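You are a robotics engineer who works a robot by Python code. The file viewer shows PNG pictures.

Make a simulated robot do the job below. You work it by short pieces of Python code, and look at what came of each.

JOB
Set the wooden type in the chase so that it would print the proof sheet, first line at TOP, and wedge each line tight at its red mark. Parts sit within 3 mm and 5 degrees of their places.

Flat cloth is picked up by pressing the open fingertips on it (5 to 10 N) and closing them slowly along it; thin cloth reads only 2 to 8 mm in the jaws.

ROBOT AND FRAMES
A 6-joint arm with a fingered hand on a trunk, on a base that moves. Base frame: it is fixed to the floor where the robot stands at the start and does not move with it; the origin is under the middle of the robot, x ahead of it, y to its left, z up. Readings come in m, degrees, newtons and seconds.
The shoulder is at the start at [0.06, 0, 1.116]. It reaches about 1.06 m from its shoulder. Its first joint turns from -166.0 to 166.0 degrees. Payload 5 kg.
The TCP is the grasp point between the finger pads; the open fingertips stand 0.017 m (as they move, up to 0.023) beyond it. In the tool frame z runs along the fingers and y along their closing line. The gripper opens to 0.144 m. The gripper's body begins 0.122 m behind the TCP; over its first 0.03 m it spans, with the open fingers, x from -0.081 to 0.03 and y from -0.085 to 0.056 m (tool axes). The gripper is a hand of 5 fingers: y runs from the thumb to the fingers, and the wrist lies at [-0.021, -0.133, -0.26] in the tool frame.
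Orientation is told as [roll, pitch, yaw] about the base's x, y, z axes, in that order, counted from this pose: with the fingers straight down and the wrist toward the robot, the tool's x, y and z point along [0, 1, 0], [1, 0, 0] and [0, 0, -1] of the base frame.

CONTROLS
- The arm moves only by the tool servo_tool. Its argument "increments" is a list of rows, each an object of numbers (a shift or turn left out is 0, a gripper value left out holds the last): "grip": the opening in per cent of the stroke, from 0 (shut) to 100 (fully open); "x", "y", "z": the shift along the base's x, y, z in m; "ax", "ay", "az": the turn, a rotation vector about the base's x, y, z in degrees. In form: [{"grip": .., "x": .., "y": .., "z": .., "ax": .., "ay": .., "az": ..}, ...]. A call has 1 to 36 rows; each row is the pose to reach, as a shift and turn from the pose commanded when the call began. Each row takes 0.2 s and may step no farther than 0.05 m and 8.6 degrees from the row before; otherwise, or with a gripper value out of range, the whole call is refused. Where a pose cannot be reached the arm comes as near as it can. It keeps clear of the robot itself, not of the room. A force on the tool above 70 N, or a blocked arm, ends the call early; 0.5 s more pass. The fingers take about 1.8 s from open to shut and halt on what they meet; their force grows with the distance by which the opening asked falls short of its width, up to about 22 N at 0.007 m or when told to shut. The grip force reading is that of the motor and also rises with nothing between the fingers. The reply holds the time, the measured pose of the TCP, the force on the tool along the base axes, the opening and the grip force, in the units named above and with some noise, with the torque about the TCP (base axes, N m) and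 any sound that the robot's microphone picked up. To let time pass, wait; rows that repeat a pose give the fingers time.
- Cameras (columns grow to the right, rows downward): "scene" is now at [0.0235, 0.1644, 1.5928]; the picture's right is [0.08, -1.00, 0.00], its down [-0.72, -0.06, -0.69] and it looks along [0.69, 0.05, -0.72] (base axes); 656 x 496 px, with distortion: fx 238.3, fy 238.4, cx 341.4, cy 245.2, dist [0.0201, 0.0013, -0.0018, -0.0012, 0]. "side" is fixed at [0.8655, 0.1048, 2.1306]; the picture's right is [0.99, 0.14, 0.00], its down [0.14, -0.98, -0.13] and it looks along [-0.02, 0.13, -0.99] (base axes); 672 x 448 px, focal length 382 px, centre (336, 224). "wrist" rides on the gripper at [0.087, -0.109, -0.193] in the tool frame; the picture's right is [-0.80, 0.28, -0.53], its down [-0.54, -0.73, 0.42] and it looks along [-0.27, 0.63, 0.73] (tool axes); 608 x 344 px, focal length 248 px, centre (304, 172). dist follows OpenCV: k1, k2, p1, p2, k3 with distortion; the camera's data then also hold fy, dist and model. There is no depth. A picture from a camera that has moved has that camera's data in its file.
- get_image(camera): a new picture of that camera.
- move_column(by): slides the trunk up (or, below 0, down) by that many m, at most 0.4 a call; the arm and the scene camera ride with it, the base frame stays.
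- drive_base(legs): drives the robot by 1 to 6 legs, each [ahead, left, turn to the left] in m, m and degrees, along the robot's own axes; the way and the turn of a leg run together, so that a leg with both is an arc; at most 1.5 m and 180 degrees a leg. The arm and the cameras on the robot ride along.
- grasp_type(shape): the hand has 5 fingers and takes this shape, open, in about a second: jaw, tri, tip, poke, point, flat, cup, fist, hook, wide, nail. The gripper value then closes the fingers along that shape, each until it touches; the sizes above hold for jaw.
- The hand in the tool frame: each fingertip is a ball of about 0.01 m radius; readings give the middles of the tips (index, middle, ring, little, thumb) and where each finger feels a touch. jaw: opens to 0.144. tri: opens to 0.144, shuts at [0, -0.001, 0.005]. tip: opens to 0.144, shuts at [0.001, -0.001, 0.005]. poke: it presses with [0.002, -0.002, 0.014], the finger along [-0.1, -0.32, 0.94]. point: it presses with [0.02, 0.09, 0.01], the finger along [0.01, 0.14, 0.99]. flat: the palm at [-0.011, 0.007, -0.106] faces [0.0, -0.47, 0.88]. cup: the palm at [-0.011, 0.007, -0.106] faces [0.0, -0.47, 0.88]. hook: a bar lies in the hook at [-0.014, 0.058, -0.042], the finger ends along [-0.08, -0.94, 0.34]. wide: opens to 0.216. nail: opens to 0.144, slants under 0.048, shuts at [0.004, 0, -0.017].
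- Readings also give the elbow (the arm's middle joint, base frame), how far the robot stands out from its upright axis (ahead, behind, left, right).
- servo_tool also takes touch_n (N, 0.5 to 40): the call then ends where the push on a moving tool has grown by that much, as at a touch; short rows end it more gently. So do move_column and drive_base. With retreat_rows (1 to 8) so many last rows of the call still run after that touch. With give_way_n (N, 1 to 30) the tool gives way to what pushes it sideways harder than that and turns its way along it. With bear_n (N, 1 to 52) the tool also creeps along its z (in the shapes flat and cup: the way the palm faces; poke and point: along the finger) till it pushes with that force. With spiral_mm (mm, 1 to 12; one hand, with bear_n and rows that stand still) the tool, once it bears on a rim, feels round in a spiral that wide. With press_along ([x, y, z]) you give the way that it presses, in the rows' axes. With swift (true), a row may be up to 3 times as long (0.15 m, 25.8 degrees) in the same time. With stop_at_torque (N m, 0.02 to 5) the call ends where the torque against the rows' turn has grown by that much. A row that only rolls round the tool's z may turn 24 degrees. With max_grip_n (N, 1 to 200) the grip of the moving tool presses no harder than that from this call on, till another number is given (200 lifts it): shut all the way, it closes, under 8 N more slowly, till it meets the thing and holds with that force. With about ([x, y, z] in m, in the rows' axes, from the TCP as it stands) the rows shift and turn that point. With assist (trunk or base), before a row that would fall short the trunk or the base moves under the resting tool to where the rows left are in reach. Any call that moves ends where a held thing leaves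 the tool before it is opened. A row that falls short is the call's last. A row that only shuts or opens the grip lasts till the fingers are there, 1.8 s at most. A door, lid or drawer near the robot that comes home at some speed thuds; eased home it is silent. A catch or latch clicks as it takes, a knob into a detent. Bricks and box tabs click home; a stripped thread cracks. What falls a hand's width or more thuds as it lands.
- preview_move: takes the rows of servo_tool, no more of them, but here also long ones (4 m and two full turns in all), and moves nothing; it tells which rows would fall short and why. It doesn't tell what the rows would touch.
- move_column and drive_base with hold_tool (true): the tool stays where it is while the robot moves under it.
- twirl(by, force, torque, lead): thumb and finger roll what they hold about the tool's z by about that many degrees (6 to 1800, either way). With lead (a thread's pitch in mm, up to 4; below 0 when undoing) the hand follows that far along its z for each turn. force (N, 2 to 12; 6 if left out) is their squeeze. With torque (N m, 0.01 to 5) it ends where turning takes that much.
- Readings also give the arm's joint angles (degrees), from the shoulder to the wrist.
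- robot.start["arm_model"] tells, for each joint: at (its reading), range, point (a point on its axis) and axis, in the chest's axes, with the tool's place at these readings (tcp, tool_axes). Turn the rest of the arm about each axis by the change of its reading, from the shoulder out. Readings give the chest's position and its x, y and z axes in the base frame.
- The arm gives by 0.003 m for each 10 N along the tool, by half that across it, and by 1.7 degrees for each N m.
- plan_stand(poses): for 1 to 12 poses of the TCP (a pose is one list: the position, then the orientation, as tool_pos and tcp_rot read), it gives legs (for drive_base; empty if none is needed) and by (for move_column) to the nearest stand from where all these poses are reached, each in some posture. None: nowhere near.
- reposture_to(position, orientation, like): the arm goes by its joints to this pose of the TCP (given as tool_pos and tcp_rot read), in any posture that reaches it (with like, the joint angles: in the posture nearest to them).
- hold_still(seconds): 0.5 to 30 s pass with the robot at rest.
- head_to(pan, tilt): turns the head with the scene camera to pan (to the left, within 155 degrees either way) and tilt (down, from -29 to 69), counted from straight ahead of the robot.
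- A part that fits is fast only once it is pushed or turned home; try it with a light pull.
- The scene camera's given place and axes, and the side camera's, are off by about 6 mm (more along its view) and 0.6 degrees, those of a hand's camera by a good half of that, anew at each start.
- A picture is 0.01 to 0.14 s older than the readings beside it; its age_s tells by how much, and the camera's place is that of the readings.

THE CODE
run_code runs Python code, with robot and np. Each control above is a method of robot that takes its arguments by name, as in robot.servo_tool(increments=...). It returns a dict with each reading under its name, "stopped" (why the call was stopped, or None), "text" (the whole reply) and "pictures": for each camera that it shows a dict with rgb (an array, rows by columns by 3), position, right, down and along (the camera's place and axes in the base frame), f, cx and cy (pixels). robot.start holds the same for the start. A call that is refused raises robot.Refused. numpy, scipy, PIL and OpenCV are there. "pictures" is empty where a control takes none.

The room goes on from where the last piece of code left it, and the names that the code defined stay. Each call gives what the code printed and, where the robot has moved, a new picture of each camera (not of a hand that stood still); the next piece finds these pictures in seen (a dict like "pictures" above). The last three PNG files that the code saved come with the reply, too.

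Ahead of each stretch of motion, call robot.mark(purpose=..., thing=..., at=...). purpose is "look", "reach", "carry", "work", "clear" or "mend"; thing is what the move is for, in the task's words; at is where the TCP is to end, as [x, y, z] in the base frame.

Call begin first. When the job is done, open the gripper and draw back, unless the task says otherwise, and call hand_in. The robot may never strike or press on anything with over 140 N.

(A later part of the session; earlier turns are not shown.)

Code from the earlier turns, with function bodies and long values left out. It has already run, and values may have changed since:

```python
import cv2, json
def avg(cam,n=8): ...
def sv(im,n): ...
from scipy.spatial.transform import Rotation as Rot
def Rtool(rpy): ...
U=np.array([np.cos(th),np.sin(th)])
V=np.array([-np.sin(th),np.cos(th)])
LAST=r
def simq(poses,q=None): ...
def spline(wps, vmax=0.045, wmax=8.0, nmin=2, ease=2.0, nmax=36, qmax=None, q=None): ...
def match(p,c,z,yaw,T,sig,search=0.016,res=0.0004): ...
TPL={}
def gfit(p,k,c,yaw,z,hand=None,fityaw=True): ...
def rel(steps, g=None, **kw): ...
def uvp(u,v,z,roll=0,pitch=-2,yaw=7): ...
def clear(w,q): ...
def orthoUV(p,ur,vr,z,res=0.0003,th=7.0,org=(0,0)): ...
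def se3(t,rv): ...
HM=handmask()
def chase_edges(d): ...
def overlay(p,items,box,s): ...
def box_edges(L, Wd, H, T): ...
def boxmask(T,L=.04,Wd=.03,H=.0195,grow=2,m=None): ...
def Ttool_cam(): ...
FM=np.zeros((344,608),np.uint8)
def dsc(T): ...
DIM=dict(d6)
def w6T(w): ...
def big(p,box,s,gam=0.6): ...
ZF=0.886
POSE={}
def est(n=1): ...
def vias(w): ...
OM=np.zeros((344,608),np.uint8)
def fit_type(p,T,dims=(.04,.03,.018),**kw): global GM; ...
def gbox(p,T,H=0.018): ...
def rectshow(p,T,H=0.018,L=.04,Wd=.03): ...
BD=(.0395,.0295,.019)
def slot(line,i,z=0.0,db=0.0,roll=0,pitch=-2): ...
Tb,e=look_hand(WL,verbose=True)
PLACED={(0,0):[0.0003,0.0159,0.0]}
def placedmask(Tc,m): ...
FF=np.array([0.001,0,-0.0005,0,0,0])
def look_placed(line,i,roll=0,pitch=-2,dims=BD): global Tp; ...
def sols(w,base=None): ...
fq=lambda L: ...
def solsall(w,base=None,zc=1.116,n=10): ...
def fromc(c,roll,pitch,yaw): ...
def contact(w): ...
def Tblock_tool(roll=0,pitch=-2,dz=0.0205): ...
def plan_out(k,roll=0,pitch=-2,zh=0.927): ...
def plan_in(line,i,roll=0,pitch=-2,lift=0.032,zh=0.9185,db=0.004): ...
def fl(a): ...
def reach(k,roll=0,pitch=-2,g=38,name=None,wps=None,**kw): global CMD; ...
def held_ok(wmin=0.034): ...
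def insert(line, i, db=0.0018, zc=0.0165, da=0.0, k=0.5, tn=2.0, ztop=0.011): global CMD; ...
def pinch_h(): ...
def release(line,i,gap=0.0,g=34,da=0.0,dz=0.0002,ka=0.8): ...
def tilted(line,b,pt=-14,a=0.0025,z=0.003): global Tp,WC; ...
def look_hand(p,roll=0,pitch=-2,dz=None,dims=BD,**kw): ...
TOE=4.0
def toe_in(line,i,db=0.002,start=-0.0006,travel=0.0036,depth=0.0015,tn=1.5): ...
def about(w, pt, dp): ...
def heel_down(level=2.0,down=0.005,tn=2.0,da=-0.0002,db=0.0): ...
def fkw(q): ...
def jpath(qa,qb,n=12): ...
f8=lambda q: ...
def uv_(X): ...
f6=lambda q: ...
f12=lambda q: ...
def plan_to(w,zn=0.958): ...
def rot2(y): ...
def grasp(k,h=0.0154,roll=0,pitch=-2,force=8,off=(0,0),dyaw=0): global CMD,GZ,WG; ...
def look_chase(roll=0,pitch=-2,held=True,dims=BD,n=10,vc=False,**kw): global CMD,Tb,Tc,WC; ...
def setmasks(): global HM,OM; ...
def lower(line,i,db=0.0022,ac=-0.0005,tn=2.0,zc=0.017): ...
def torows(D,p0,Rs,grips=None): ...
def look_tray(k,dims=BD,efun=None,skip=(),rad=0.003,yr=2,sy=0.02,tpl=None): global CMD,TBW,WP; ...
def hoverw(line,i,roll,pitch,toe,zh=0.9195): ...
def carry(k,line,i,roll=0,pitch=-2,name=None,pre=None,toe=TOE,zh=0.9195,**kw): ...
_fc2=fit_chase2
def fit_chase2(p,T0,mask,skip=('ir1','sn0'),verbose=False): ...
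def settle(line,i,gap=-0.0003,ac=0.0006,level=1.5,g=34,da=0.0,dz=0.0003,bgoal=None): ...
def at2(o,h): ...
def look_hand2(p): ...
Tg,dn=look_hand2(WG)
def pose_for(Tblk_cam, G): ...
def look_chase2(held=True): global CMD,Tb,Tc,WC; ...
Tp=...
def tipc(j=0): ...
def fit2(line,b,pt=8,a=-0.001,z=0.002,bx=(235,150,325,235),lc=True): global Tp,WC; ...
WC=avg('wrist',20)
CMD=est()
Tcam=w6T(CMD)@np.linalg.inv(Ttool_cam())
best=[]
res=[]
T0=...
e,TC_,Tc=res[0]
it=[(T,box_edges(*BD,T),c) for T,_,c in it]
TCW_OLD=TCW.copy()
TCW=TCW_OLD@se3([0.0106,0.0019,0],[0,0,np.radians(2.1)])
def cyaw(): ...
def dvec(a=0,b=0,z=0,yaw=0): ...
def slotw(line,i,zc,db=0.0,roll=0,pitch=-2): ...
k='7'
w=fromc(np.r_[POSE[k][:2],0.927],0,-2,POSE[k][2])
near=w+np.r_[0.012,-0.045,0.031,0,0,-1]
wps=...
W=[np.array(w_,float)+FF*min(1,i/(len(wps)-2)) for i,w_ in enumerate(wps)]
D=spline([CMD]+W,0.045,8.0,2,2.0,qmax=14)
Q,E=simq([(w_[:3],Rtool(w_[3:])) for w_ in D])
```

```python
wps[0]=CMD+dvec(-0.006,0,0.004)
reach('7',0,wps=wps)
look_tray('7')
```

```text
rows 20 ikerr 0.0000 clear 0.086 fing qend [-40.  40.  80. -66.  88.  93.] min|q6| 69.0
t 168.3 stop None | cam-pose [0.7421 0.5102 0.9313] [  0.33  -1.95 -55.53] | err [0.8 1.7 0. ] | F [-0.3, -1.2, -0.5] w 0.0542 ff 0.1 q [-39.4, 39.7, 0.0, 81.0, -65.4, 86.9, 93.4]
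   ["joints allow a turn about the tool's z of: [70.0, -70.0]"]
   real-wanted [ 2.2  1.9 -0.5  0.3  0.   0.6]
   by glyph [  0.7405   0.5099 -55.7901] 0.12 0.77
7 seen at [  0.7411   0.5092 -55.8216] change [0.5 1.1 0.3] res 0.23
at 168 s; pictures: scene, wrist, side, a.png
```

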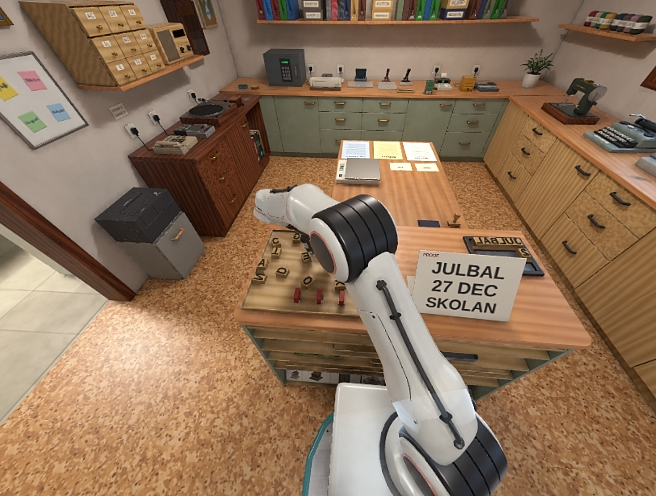

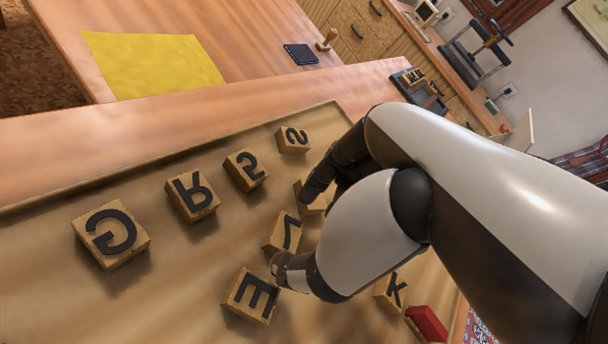

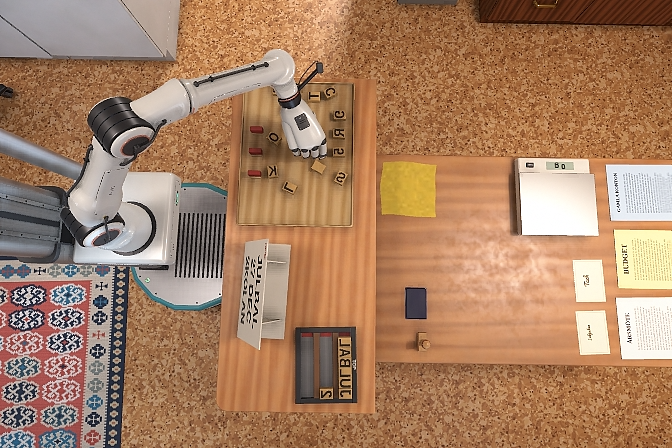

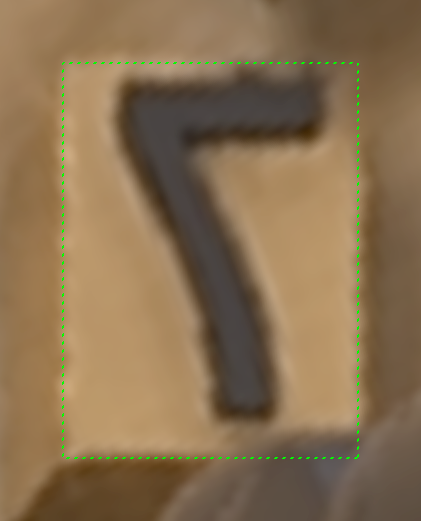

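```python
def wcam(p,w=None):
    Tcam=w6T(CMD if w is None else w)@np.linalg.inv(Ttool_cam())
    return dict(p,position=Tcam[:3,3],right=Tcam[:3,0],down=Tcam[:3,1],along=Tcam[:3,2])
def refine(k,p,tpl=None):
    tpl=tpl or k
    c,sc=match(p,POSE[k][:2],ZF+.0205,POSE[k][2],TPL[tpl],0.0006,search=0.006)
    o=gfit(p,tpl,c,POSE[k][2],ZF+.0205,hand=OM);print(k,POSE[k],'->',o[0],round(o[1],2),round(float(sc),2));return o[0]
def room(k,roll=0,pitch=-2,h=0.0154,off=(0,0),dyaw=0,tips=None):
    y=POSE[k][2]+dyaw;o=rot2(y)@np.array([off[0]-0.0015,off[1]])
    t=fromc(np.r_[POSE[k][:2]+o,ZF+h],roll,pitch,y);tips=tips or LAST['fingertips'];out=[]
    for j,nm in((0,'index'),(4,'thumb')):
        c=t[:3]+Rtool(t[3:])@np.array(tips[j]);ds=[]
        for k2,ps in POSE.items():
            if k2 in GONE: continue
            l=rot2(-ps[2])@(c[:2]-ps[:2]);ds.append((round(float(np.linalg.norm(np.maximum(np.abs(l)-[.02,.015],0)))*1e3,1),k2))
        print('  ',nm,'centre to blocks',sorted(ds)[:3],'z %.1f'%((c[2]-ZF)*1e3),'u,v %.4f %.4f'%(c[:2]@U,c[:2]@V));out.append(c)
    return out
GONE={'J','U','L1','B','A2','L3','2'};print(list(POSE))
pw=wcam(WP);oE=refine('E',pw)
cs=room('7')
im,us,vs=orthoUV(pw,(0.72,0.87),(0.31,0.53),ZF+0.0185,0.00025)
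im=np.ascontiguousarray(im)
for c,r_ in zip(cs,(0.0085,0.012)):
    cv2.circle(im,(int((vs[0]-c[:2]@V)/0.00025),int((us[0]-c[:2]@U)/0.00025)),int(r_/0.00025),(0,255,0),1)
sv(im,'a.png')
```

```text
['J', 'N', 'A1', 'C', 'L1', 'D', 'E', 'O', 'U', '7', 'sp', 'K', 'B', 'L2', 'L3', 'S', 'A2', '2', 'W1', 'W2', 'W3', 'T']
E [ 0.7099  0.5677 31.1028] -> [ 0.7103  0.5683 31.4449] 0.19 0.73
   index centre to blocks [(14.1, 'sp'), (15.2, '7'), (80.3, 'S')] z 15.6 u,v 0.8132 0.3835
   thumb centre to blocks [(11.9, 'E'), (19.4, '7'), (79.6, 'sp')] z 15.0 u,v 0.7799 0.4503
at 168 s; pictures: a.png
```

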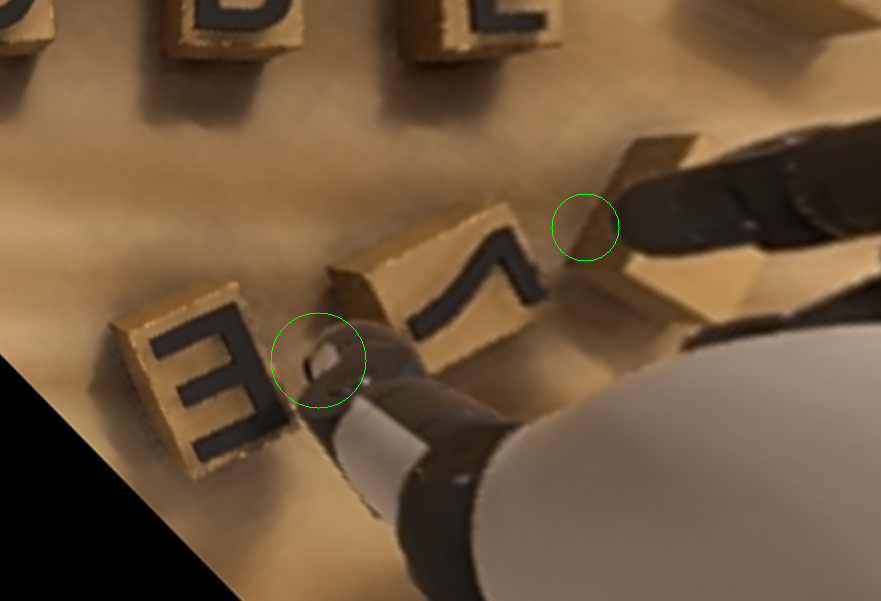

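```python
POSE['E']=np.array(oE)
GR=34.0
grasp('7',roll=0);held_ok(0.032)
WG=avg('wrist',6);Tg,_=look_hand(WG,0)
sv(overlay(WG,[(Tg,box_edges(*BD,Tg),(0,255,0))],(215,170,345,320),6),'a.png')
```

```text
t 170.7 stop None | cam-pose [0.7391 0.5103 0.9073] [ -0.26  -1.81 -56.14] | err [-0.9 -0.5  1.2] | F [-0.9, 0.3, 0.3] w 0.0374 ff 7.9 q [-39.4, 41.6, 0.0, 81.3, -64.8, 85.3, 95.4]
   ['touch: [[0.0002, 0.0184, 0.0058], -, -, -, [-0.0006, -0.0202, 0.0037]]', "joints allow a turn about the tool's z of: [70.0, -80.0]"]
   at grasp real-wanted [-0.8 -1.1  1.3 -0.2  0.2 -0.3]
   tips [0.0001, 0.0272, 0.0052] [-0.0001, -0.0301, 0.0038]
in hand vs nominal [-2.29  1.02  0.  ] [-0.17 -0.39  0.46] res 0.32 tips -1.4
at 171 s; pictures: scene, wrist, side, a.png
```

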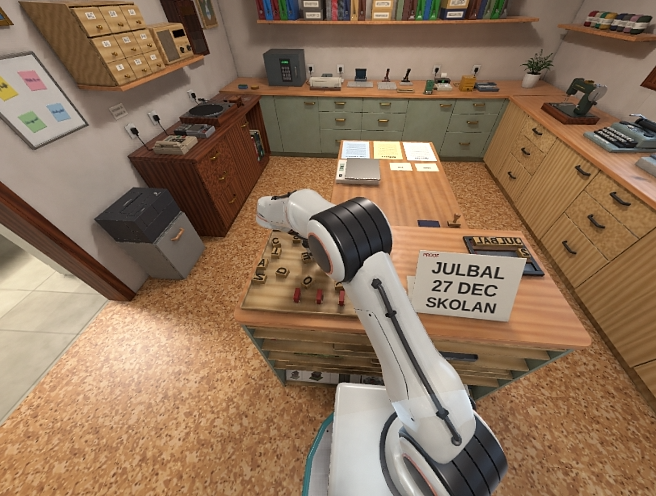

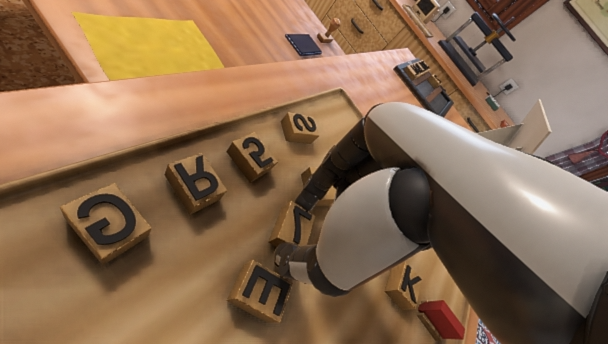

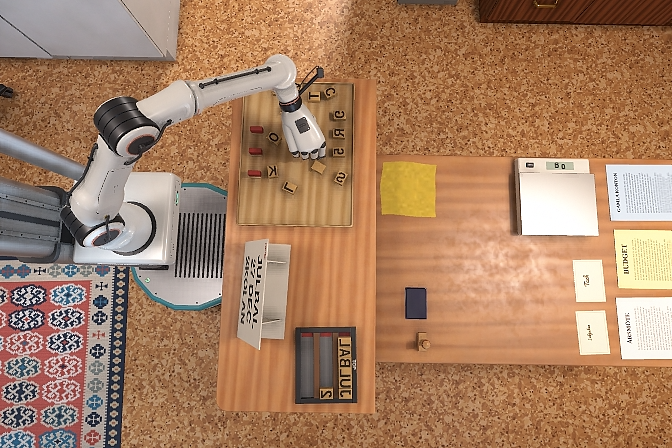

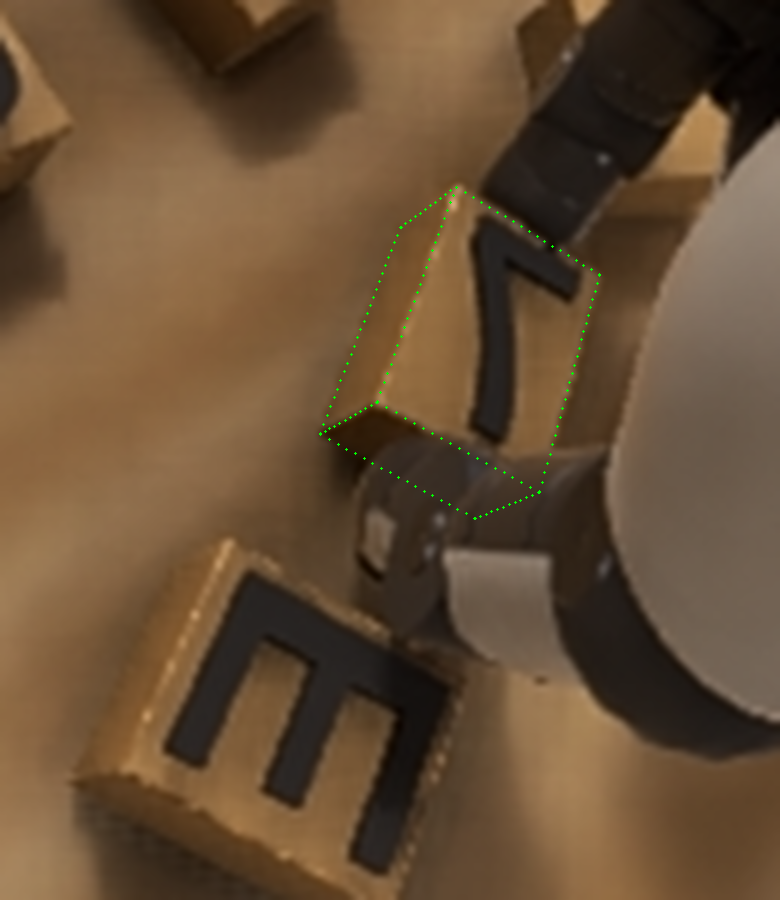

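```python
GONE.add('7')
carry('7',1,1,0,zh=0.9235)
WC=avg('wrist',16);CMD=est();Tcam=w6T(CMD)@np.linalg.inv(Ttool_cam())
def refit_chase(TC_,n=8,roll=0,pitch=-2,held=True):
    for it in range(n):
        T0=np.linalg.inv(Tcam)@TC_
        m=placedmask(T0,boxmask(Ttool_cam()@Tblock_tool(roll,pitch,.02),H=.022,m=HM if held else HM|OM))
        T_,e,x=fit_chase2(WC,T0,m,verbose=it==n-1)
        Tw=Tcam@T_;yy=Rot.from_matrix(Tw[:3,:3]).as_euler('xyz')[2]
        TC_=se3([Tw[0,3],Tw[1,3],0.8877],[0,0,yy])
    print(round(e,2),*dsc(np.linalg.inv(TCW)@TC_));return TC_,T_
for dy in(-0.7,0,0.7): TC_,Tc=refit_chase(TCW@se3([0,0,0],[0,0,np.radians(dy)]))
it=[(Tc@se3([a,b_,-0.001],[0,0,y]),None,(0,255,0)) for (l,i),(a,b_,y) in PLACED.items()]
it=[(T,box_edges(*BD,T),c) for T,_,c in it]
sv(overlay(WC,it+[(Tc,chase_edges(DIM),(0,255,255))],(90,110,370,344),6),'a.png')
```

```text
rows 22 ikerr 0.0001 clear 0.069 arm4 qend [ 43.  51.  60.  19.  56. -79.] min|q6| 18.0
t 176.4 stop None | cam-pose [ 0.8856 -0.2183  0.9283] [-0.01  1.71  8.61] | err [-0.4 -0.  -0.5] | F [0.5, 0.1, 0.4] w 0.0374 ff 8.0 q [43.5, 51.4, 0.0, 59.8, 18.9, 55.5, -78.6]
   ['touch: [[0.0008, 0.0197, 0.0041], -, -, -, [-0.0003, -0.0205, 0.0036]]', "joints allow a turn about the tool's z of: [30.0, -20.0]"]
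   real-wanted [-0.9 -0.8  0.1 -0.  -0.3 -0.2]
{'of': (8, -0.14), 'ol': (63, -0.12), 'or': (12, -0.2), 'if': (2, 0.29), 'sf0': (4, 0.2), 'sl0': (5, 0.09), 'sf1': (45, 0.18), 'sn1': (56, 0.01), 'sl1': (5, 0.16), 'sr1': (1, 0.69), 'il0': (4, 0.85), 'il1': (13, -0.27), 'ir2': (13, 0.24), 'il2': (13, -0.16), 'in': (63, -0.46), 'on': (45, 0.09)}
0.23 [-3.82 -0.48  0.  ] [ 0.   0.  -0.4]
{'of': (8, -0.14), 'ol': (63, -0.12), 'or': (12, -0.2), 'if': (2, 0.29), 'sf0': (4, 0.2), 'sl0': (5, 0.09), 'sf1': (45, 0.18), 'sn1': (56, 0.01), 'sl1': (5, 0.16), 'sr1': (1, 0.69), 'il0': (4, 0.85), 'il1': (13, -0.27), 'ir2': (13, 0.24), 'il2': (13, -0.16), 'in': (63, -0.46), 'on': (45, 0.09)}
0.23 [-3.82 -0.48  0.  ] [ 0.   0.  -0.4]
{'of': (8, -0.14), 'ol': (63, -0.12), 'or': (12, -0.2), 'if': (2, 0.29), 'sf0': (4, 0.2), 'sl0': (5, 0.09), 'sf1': (45, 0.18), 'sn1': (56, 0.01), 'sl1': (5, 0.16), 'sr1': (1, 0.69), 'il0': (4, 0.85), 'il1': (13, -0.27), 'ir2': (13, 0.24), 'il2': (13, -0.16), 'in': (63, -0.46), 'on': (45, 0.09)}
0.23 [-3.82 -0.48  0.  ] [ 0.   0.  -0.4]
at 176 s; pictures: scene, wrist, side, a.png
```

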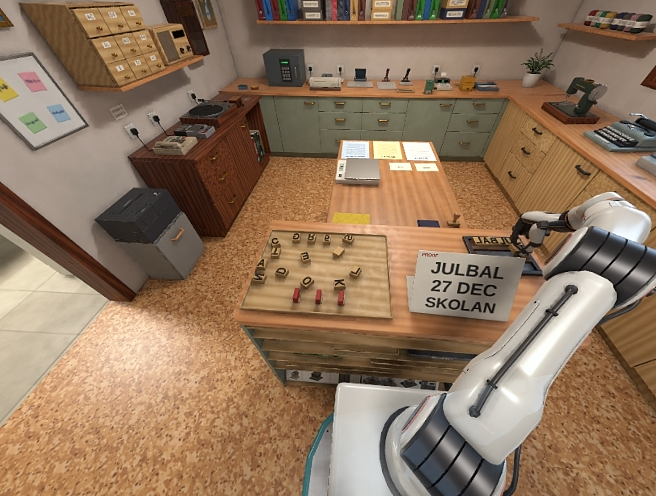

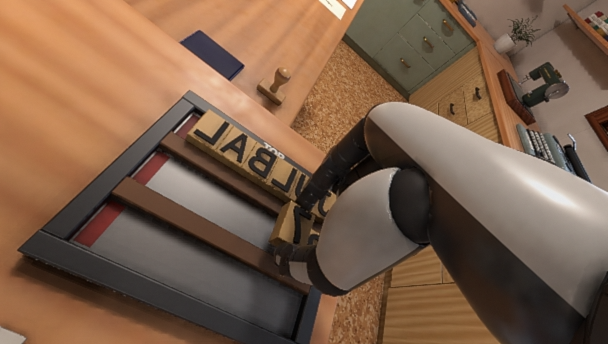

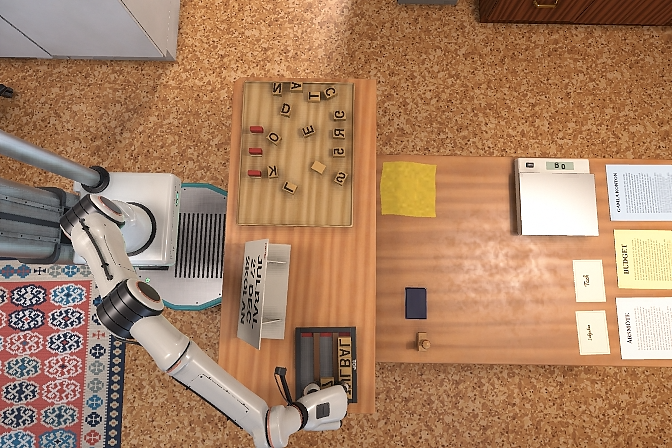

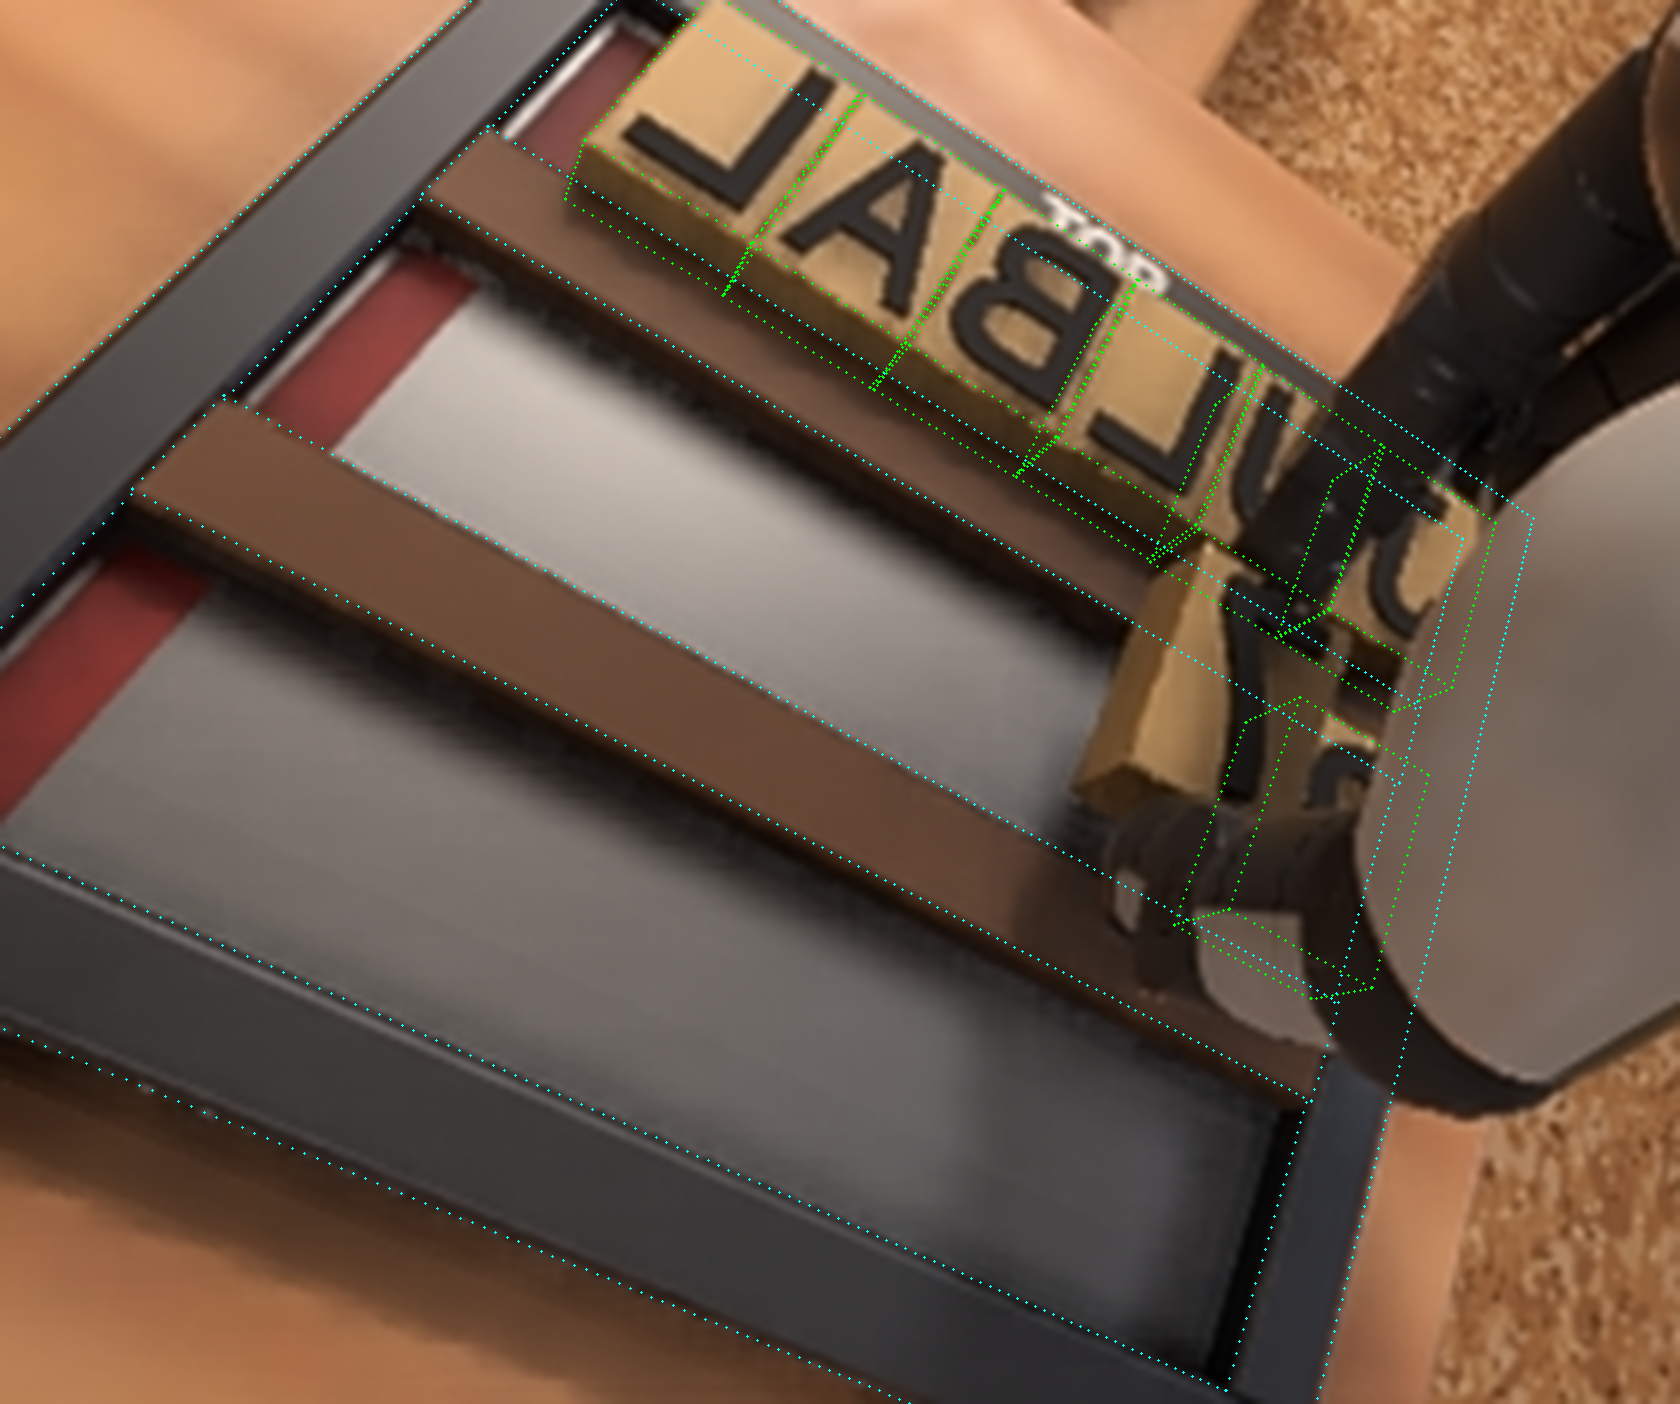

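```python
TCW=TC_.copy();print(cyaw(),*dsc(np.linalg.inv(TCW_OLD)@TCW))
look_chase(0);print(pinch_h(),tipc(0),tipc(4))
```

```text
8.374380425213053 [6.8  1.28 0.  ] [0.  0.  1.7]
chase res 0.23 vs known [0.02 0.01 0.31] [-0.12  0.22  0.  ]
in hand vs nominal [-2.36  1.53  0.2 ] [ 0.19 -0.28  0.74] res 0.19 tips -1.4
held in chase [-55.42  49.66  20.91] [0.36 3.25 0.93]
[-52.1447  48.1055  35.5663] [-25.2955  48.296   34.4495] [-82.5367  47.9019  37.3779]
at 176 s; pictures: a.png
```

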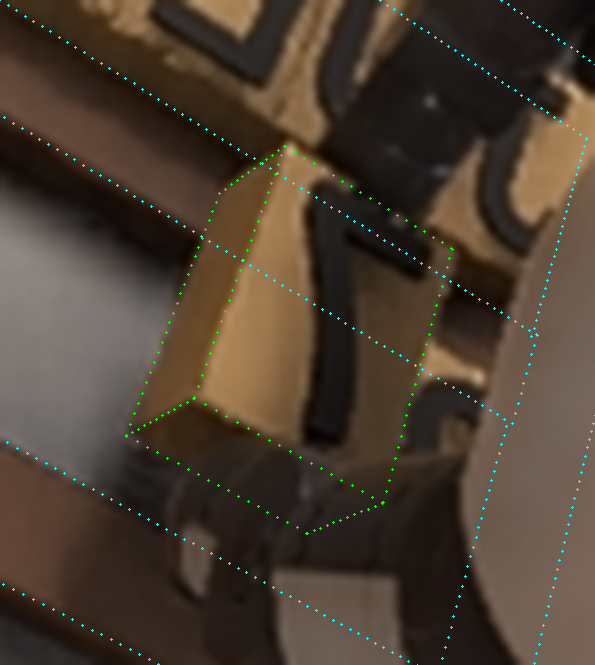

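```python
lower(1,1,db=0.0022,ac=-0.0005)
look_chase(0);print(pinch_h(),tipc(0),tipc(4))
sv(np.hstack([big(WC,(250,175,335,275),8),overlay(WC,[(Tb,box_edges(*BD,Tb),(0,255,0)),(Tc,chase_edges(DIM),(0,255,255))],(250,175,335,275),8)]),'a.png')
```

```text
shift [-2.7 -2.7  0.  -0.  -0.  -0.9]
t 178.6 stop stopped in row 8: the force on the tool changed by as much as was asked; the commanded pose now lies on the row's line, as far along as the tool got | cam-pose [ 0.8834 -0.2205  0.9143] [0.03 1.72 8.06] | err [0.1 1.3 3.5] | F [0.2, 0.8, 1.8] w 0.0341 ff 7.7 q [43.8, 52.1, 0.0, 60.9, 20.3, 53.7, -79.1]
   ['touch: [[0.0016, 0.0223, 0.0083], -, -, -, [0.0001, -0.0201, 0.004]]', "joints allow a turn about the tool's z of: [30.0, -30.0]", "stopped in row 8: the force on the tool changed by as much as was asked; the commanded pose now lies on the row's line, as far along as the tool got"]
chase res 0.25 vs known [ 0.13 -0.08  0.52] [-0.13  0.24  0.04]
in hand vs nominal [-1.9   1.13  0.22] [-0.02 -0.1   1.17] res 0.14 tips -1.3
held in chase [-57.91  47.62   5.99] [0.2  3.42 0.84]
[-55.1156  46.435   20.6481] [-29.189   46.3883  18.6611] [-84.4011  46.501   22.7239]
at 179 s; pictures: scene, wrist, side, a.png
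```

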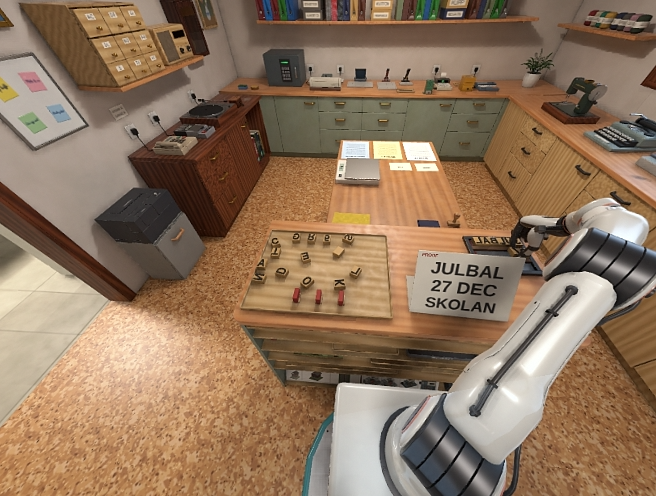

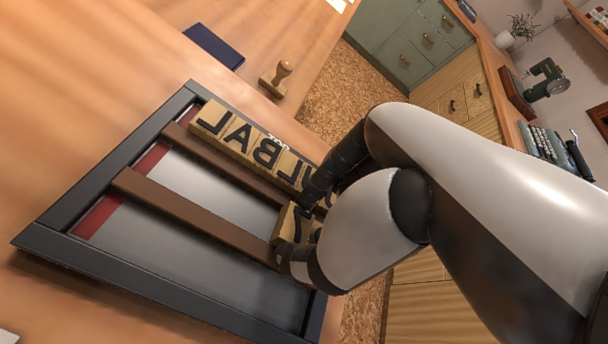

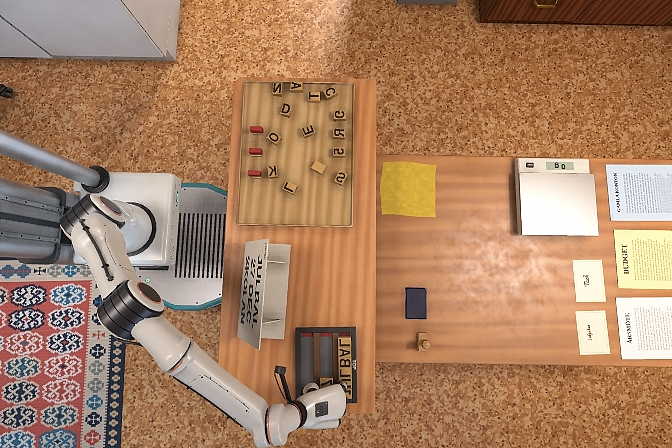

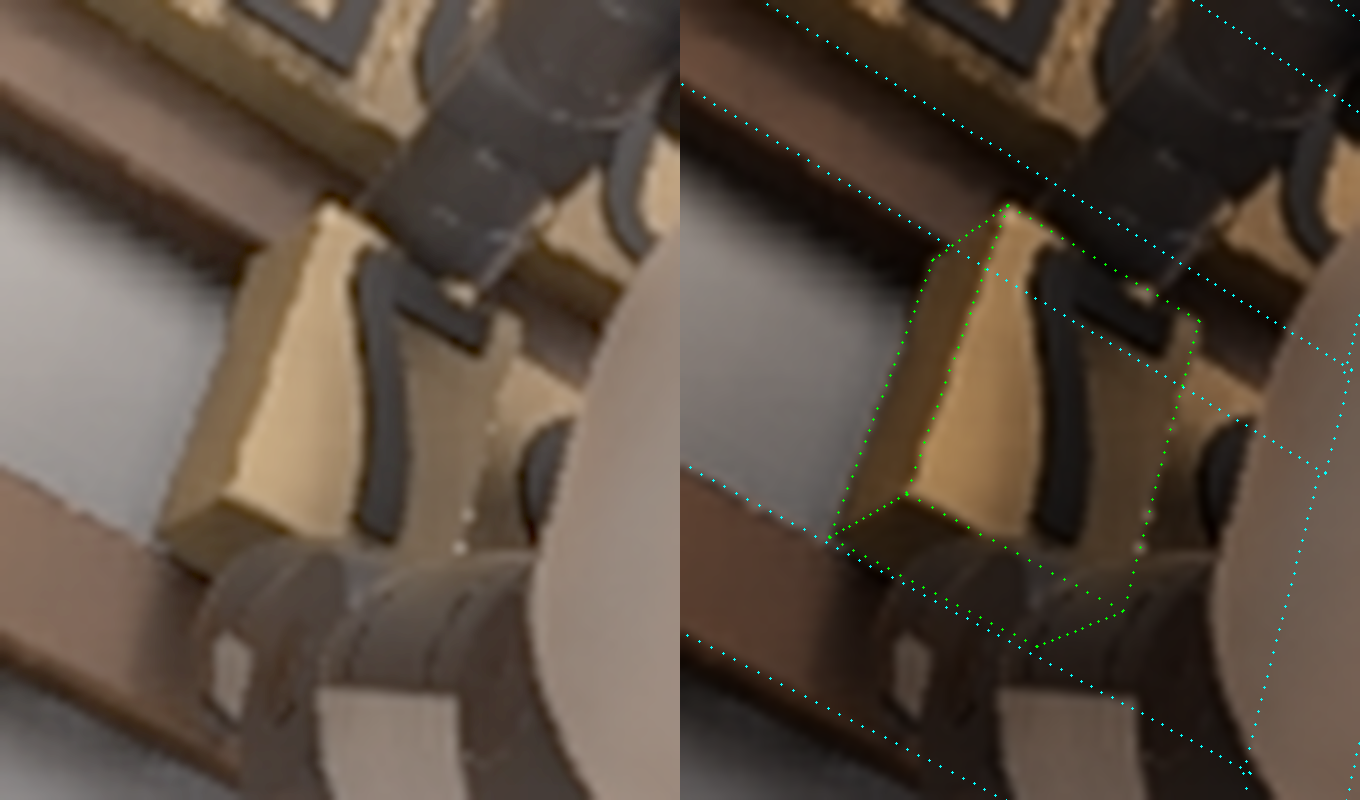

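```python
settle(1,1,ac=0.0004,level=1.5,g=28.5,da=-0.0035)
look_placed(1,1,0);print(pinch_h(),tipc(0),tipc(4))
```

```text
slide -2.7, across 0.3
t 179.9 stop None | cam-pose [ 0.8807 -0.225   0.9132] [0.24 0.44 7.74] | err [ 0.6 -0.5 -0.1] | F [1.1, 0.1, 0.6] w 0.0371 ff 0.0 q [44.5, 51.3, 0.0, 62.6, 23.1, 52.6, -81.2]
   ["joints allow a turn about the tool's z of: [30.0, -30.0]"]
chase res 0.27 vs known [ 0.38 -1.04  0.3 ] [-0.07  0.13  0.24]
{'tx1': (3, -0.68), 'ty1': (26, -0.01), 'by1': (26, -0.16), 'v11': (9, 0.25), 'tx-1': (3, 1.03), 'v-11': (10, -0.11)}
placed 1 1 [-58.37  44.52  -0.63] [ 0.03 -0.12  0.55] res 0.33
[-58.4547  43.7581  20.5347] [-28.7947  43.5244  18.9412] [-89.6973  42.6167  21.8311]
at 180 s; pictures: scene, wrist, side, a.png
```

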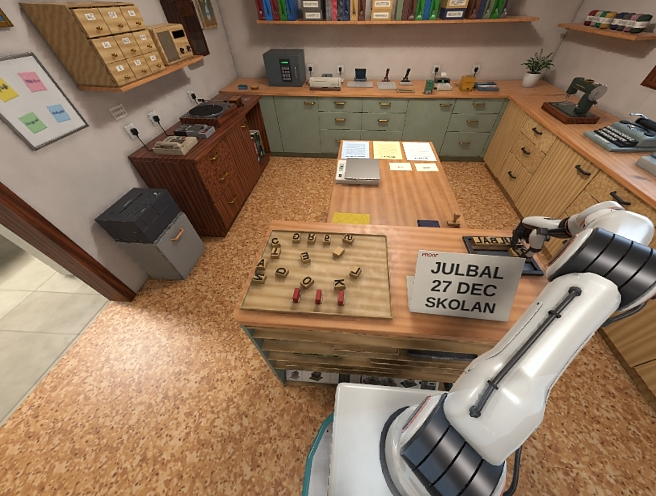

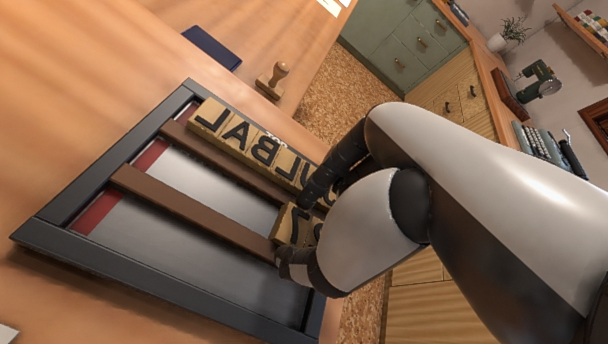

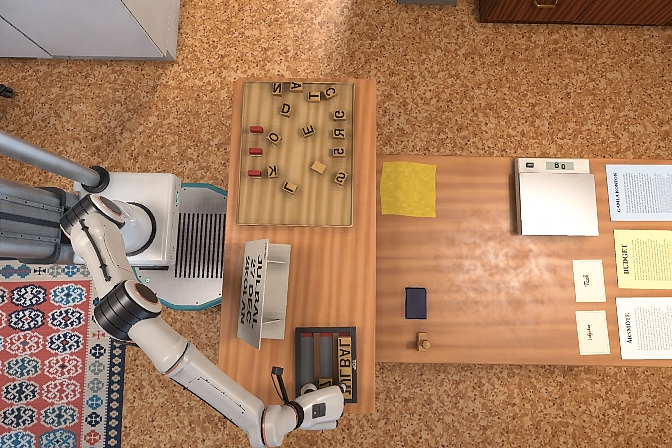

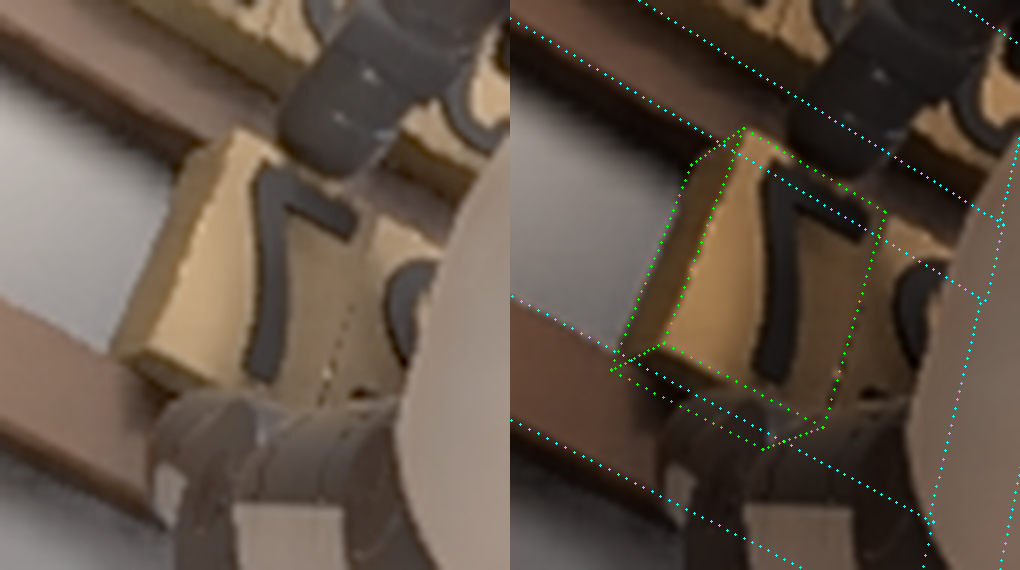

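```python
def fit3(line,b,bx=(255,185,335,270),s=10):
    global WC,Tp
    WC=avg('wrist',24)
    for pt_,a_,z_ in((0,0.0,-0.001),(-12,0.001,0.0035),(12,-0.001,0.0035)):
        T0=Tc@se3([a_-0.058*line,b,z_],[0,np.radians(pt_),0])
        Tp,e=fit_type(WC,T0,BD,mask=OM|FM,sig=(.002,.002,.0005,.01,.06,.04),skip=('bx-1','ty-1'),verbose=False);Q=np.linalg.inv(Tc)@Tp;print(dsc(Q),round(e,2))
    T1=Tc@se3([0.0-0.058*line,b,-0.001],[0,0,0])
    sv(np.hstack([big(WC,bx,s),overlay(WC,[(T1,box_edges(*BD,T1),(0,255,0)),(Tp,box_edges(*BD,Tp),(255,0,0)),(Tc,chase_edges(DIM),(0,255,255))],bx,s)]),'a.png')
fit3(1,0.045)
```

```text
(array([-56.74,  44.21,  -0.82]), array([-0.02, -5.43,  0.76])) 0.14
(array([-59.21,  45.5 ,   2.99]), array([-0.12, -4.14,  0.02])) 0.16
(array([-61.29,  45.43,   3.94]), array([-0.6 , 16.7 , -2.03])) 0.57
at 180 s; pictures: a.png
```

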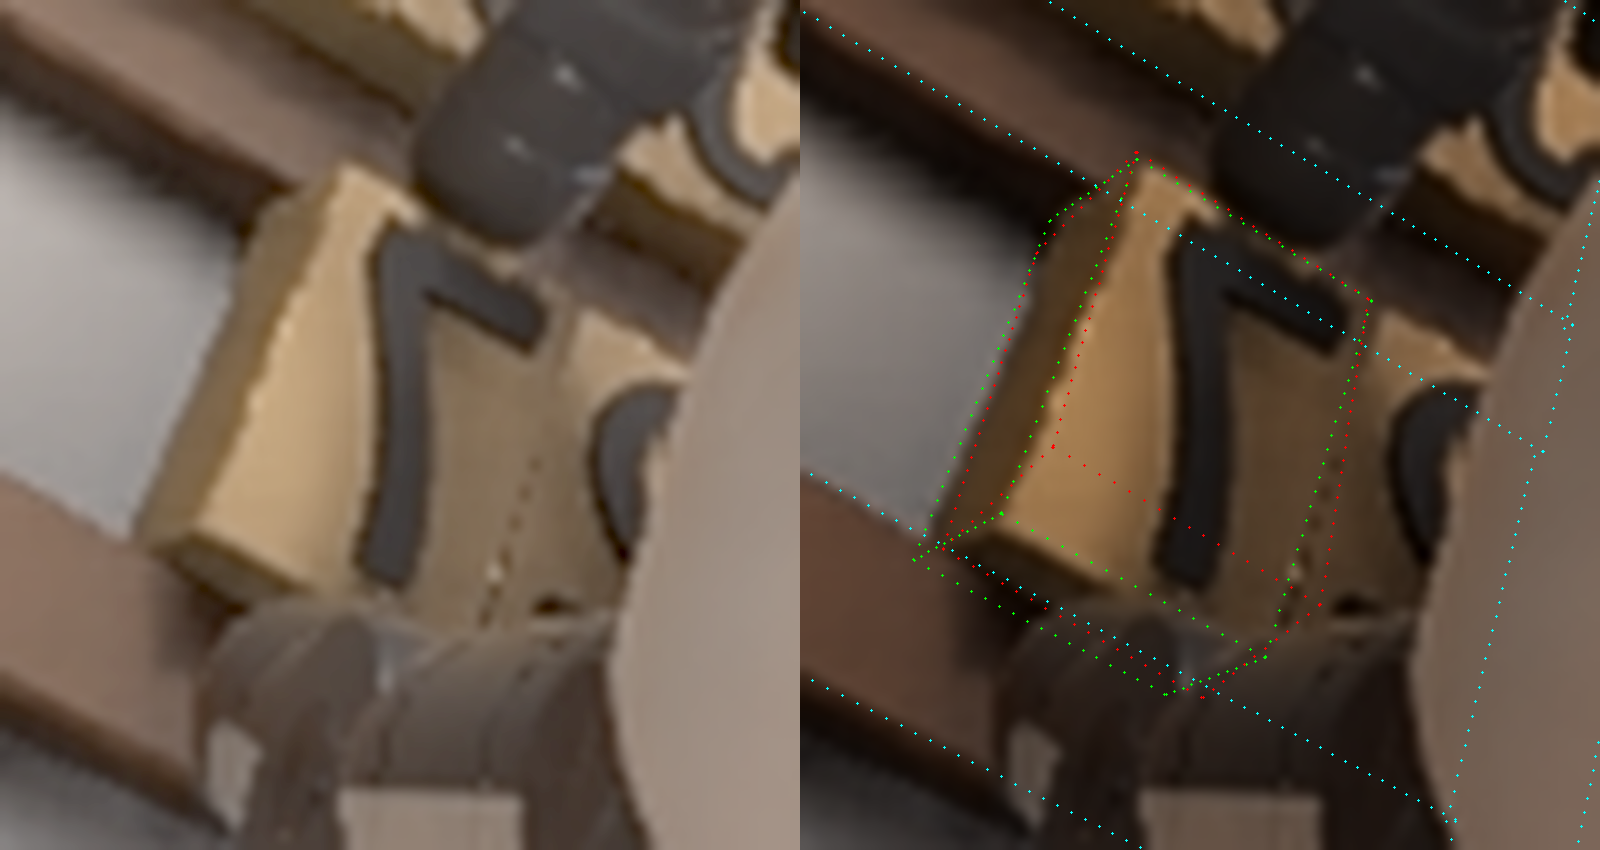

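```python
robot.mark(purpose='clear',thing='type 7',at=fl(CMD[:3]+[0,0,0.014]))
rel([dvec(0.0013,0,0),dvec(0.0015,0.001,0.005),dvec(0.0015,0.003,0.014)])
PLACED[1,1]=[-0.058,0.0452,0]
look_chase(0,held=False);fit3(1,0.0452,bx=(250,190,330,275))
```

```text
t 181.2 stop None | cam-pose [ 0.8828 -0.2224  0.9269] [0.23 0.47 7.92] | err [ 1.  -0.3 -0.4] | F [-0.3, -0.2, -0.4] w 0.0406 ff 0.1 q [44.2, 50.3, 0.0, 62.4, 22.0, 53.6, -80.1]
   ["joints allow a turn about the tool's z of: [30.0, -30.0]"]
chase res 0.24 vs known [ 0.88 -0.92  0.45] [-0.15  0.24  0.1 ]
(array([-57.94,  44.73,  -0.99]), array([-0.12, -0.86,  0.98])) 0.1
(array([-59.95,  45.98,   3.04]), array([-0.27, -0.4 ,  0.45])) 0.12
(array([-61.6 ,  46.36,   3.95]), array([-0.13,  5.75,  0.28])) 0.2
at 181 s; pictures: scene, wrist, side, a.png
```

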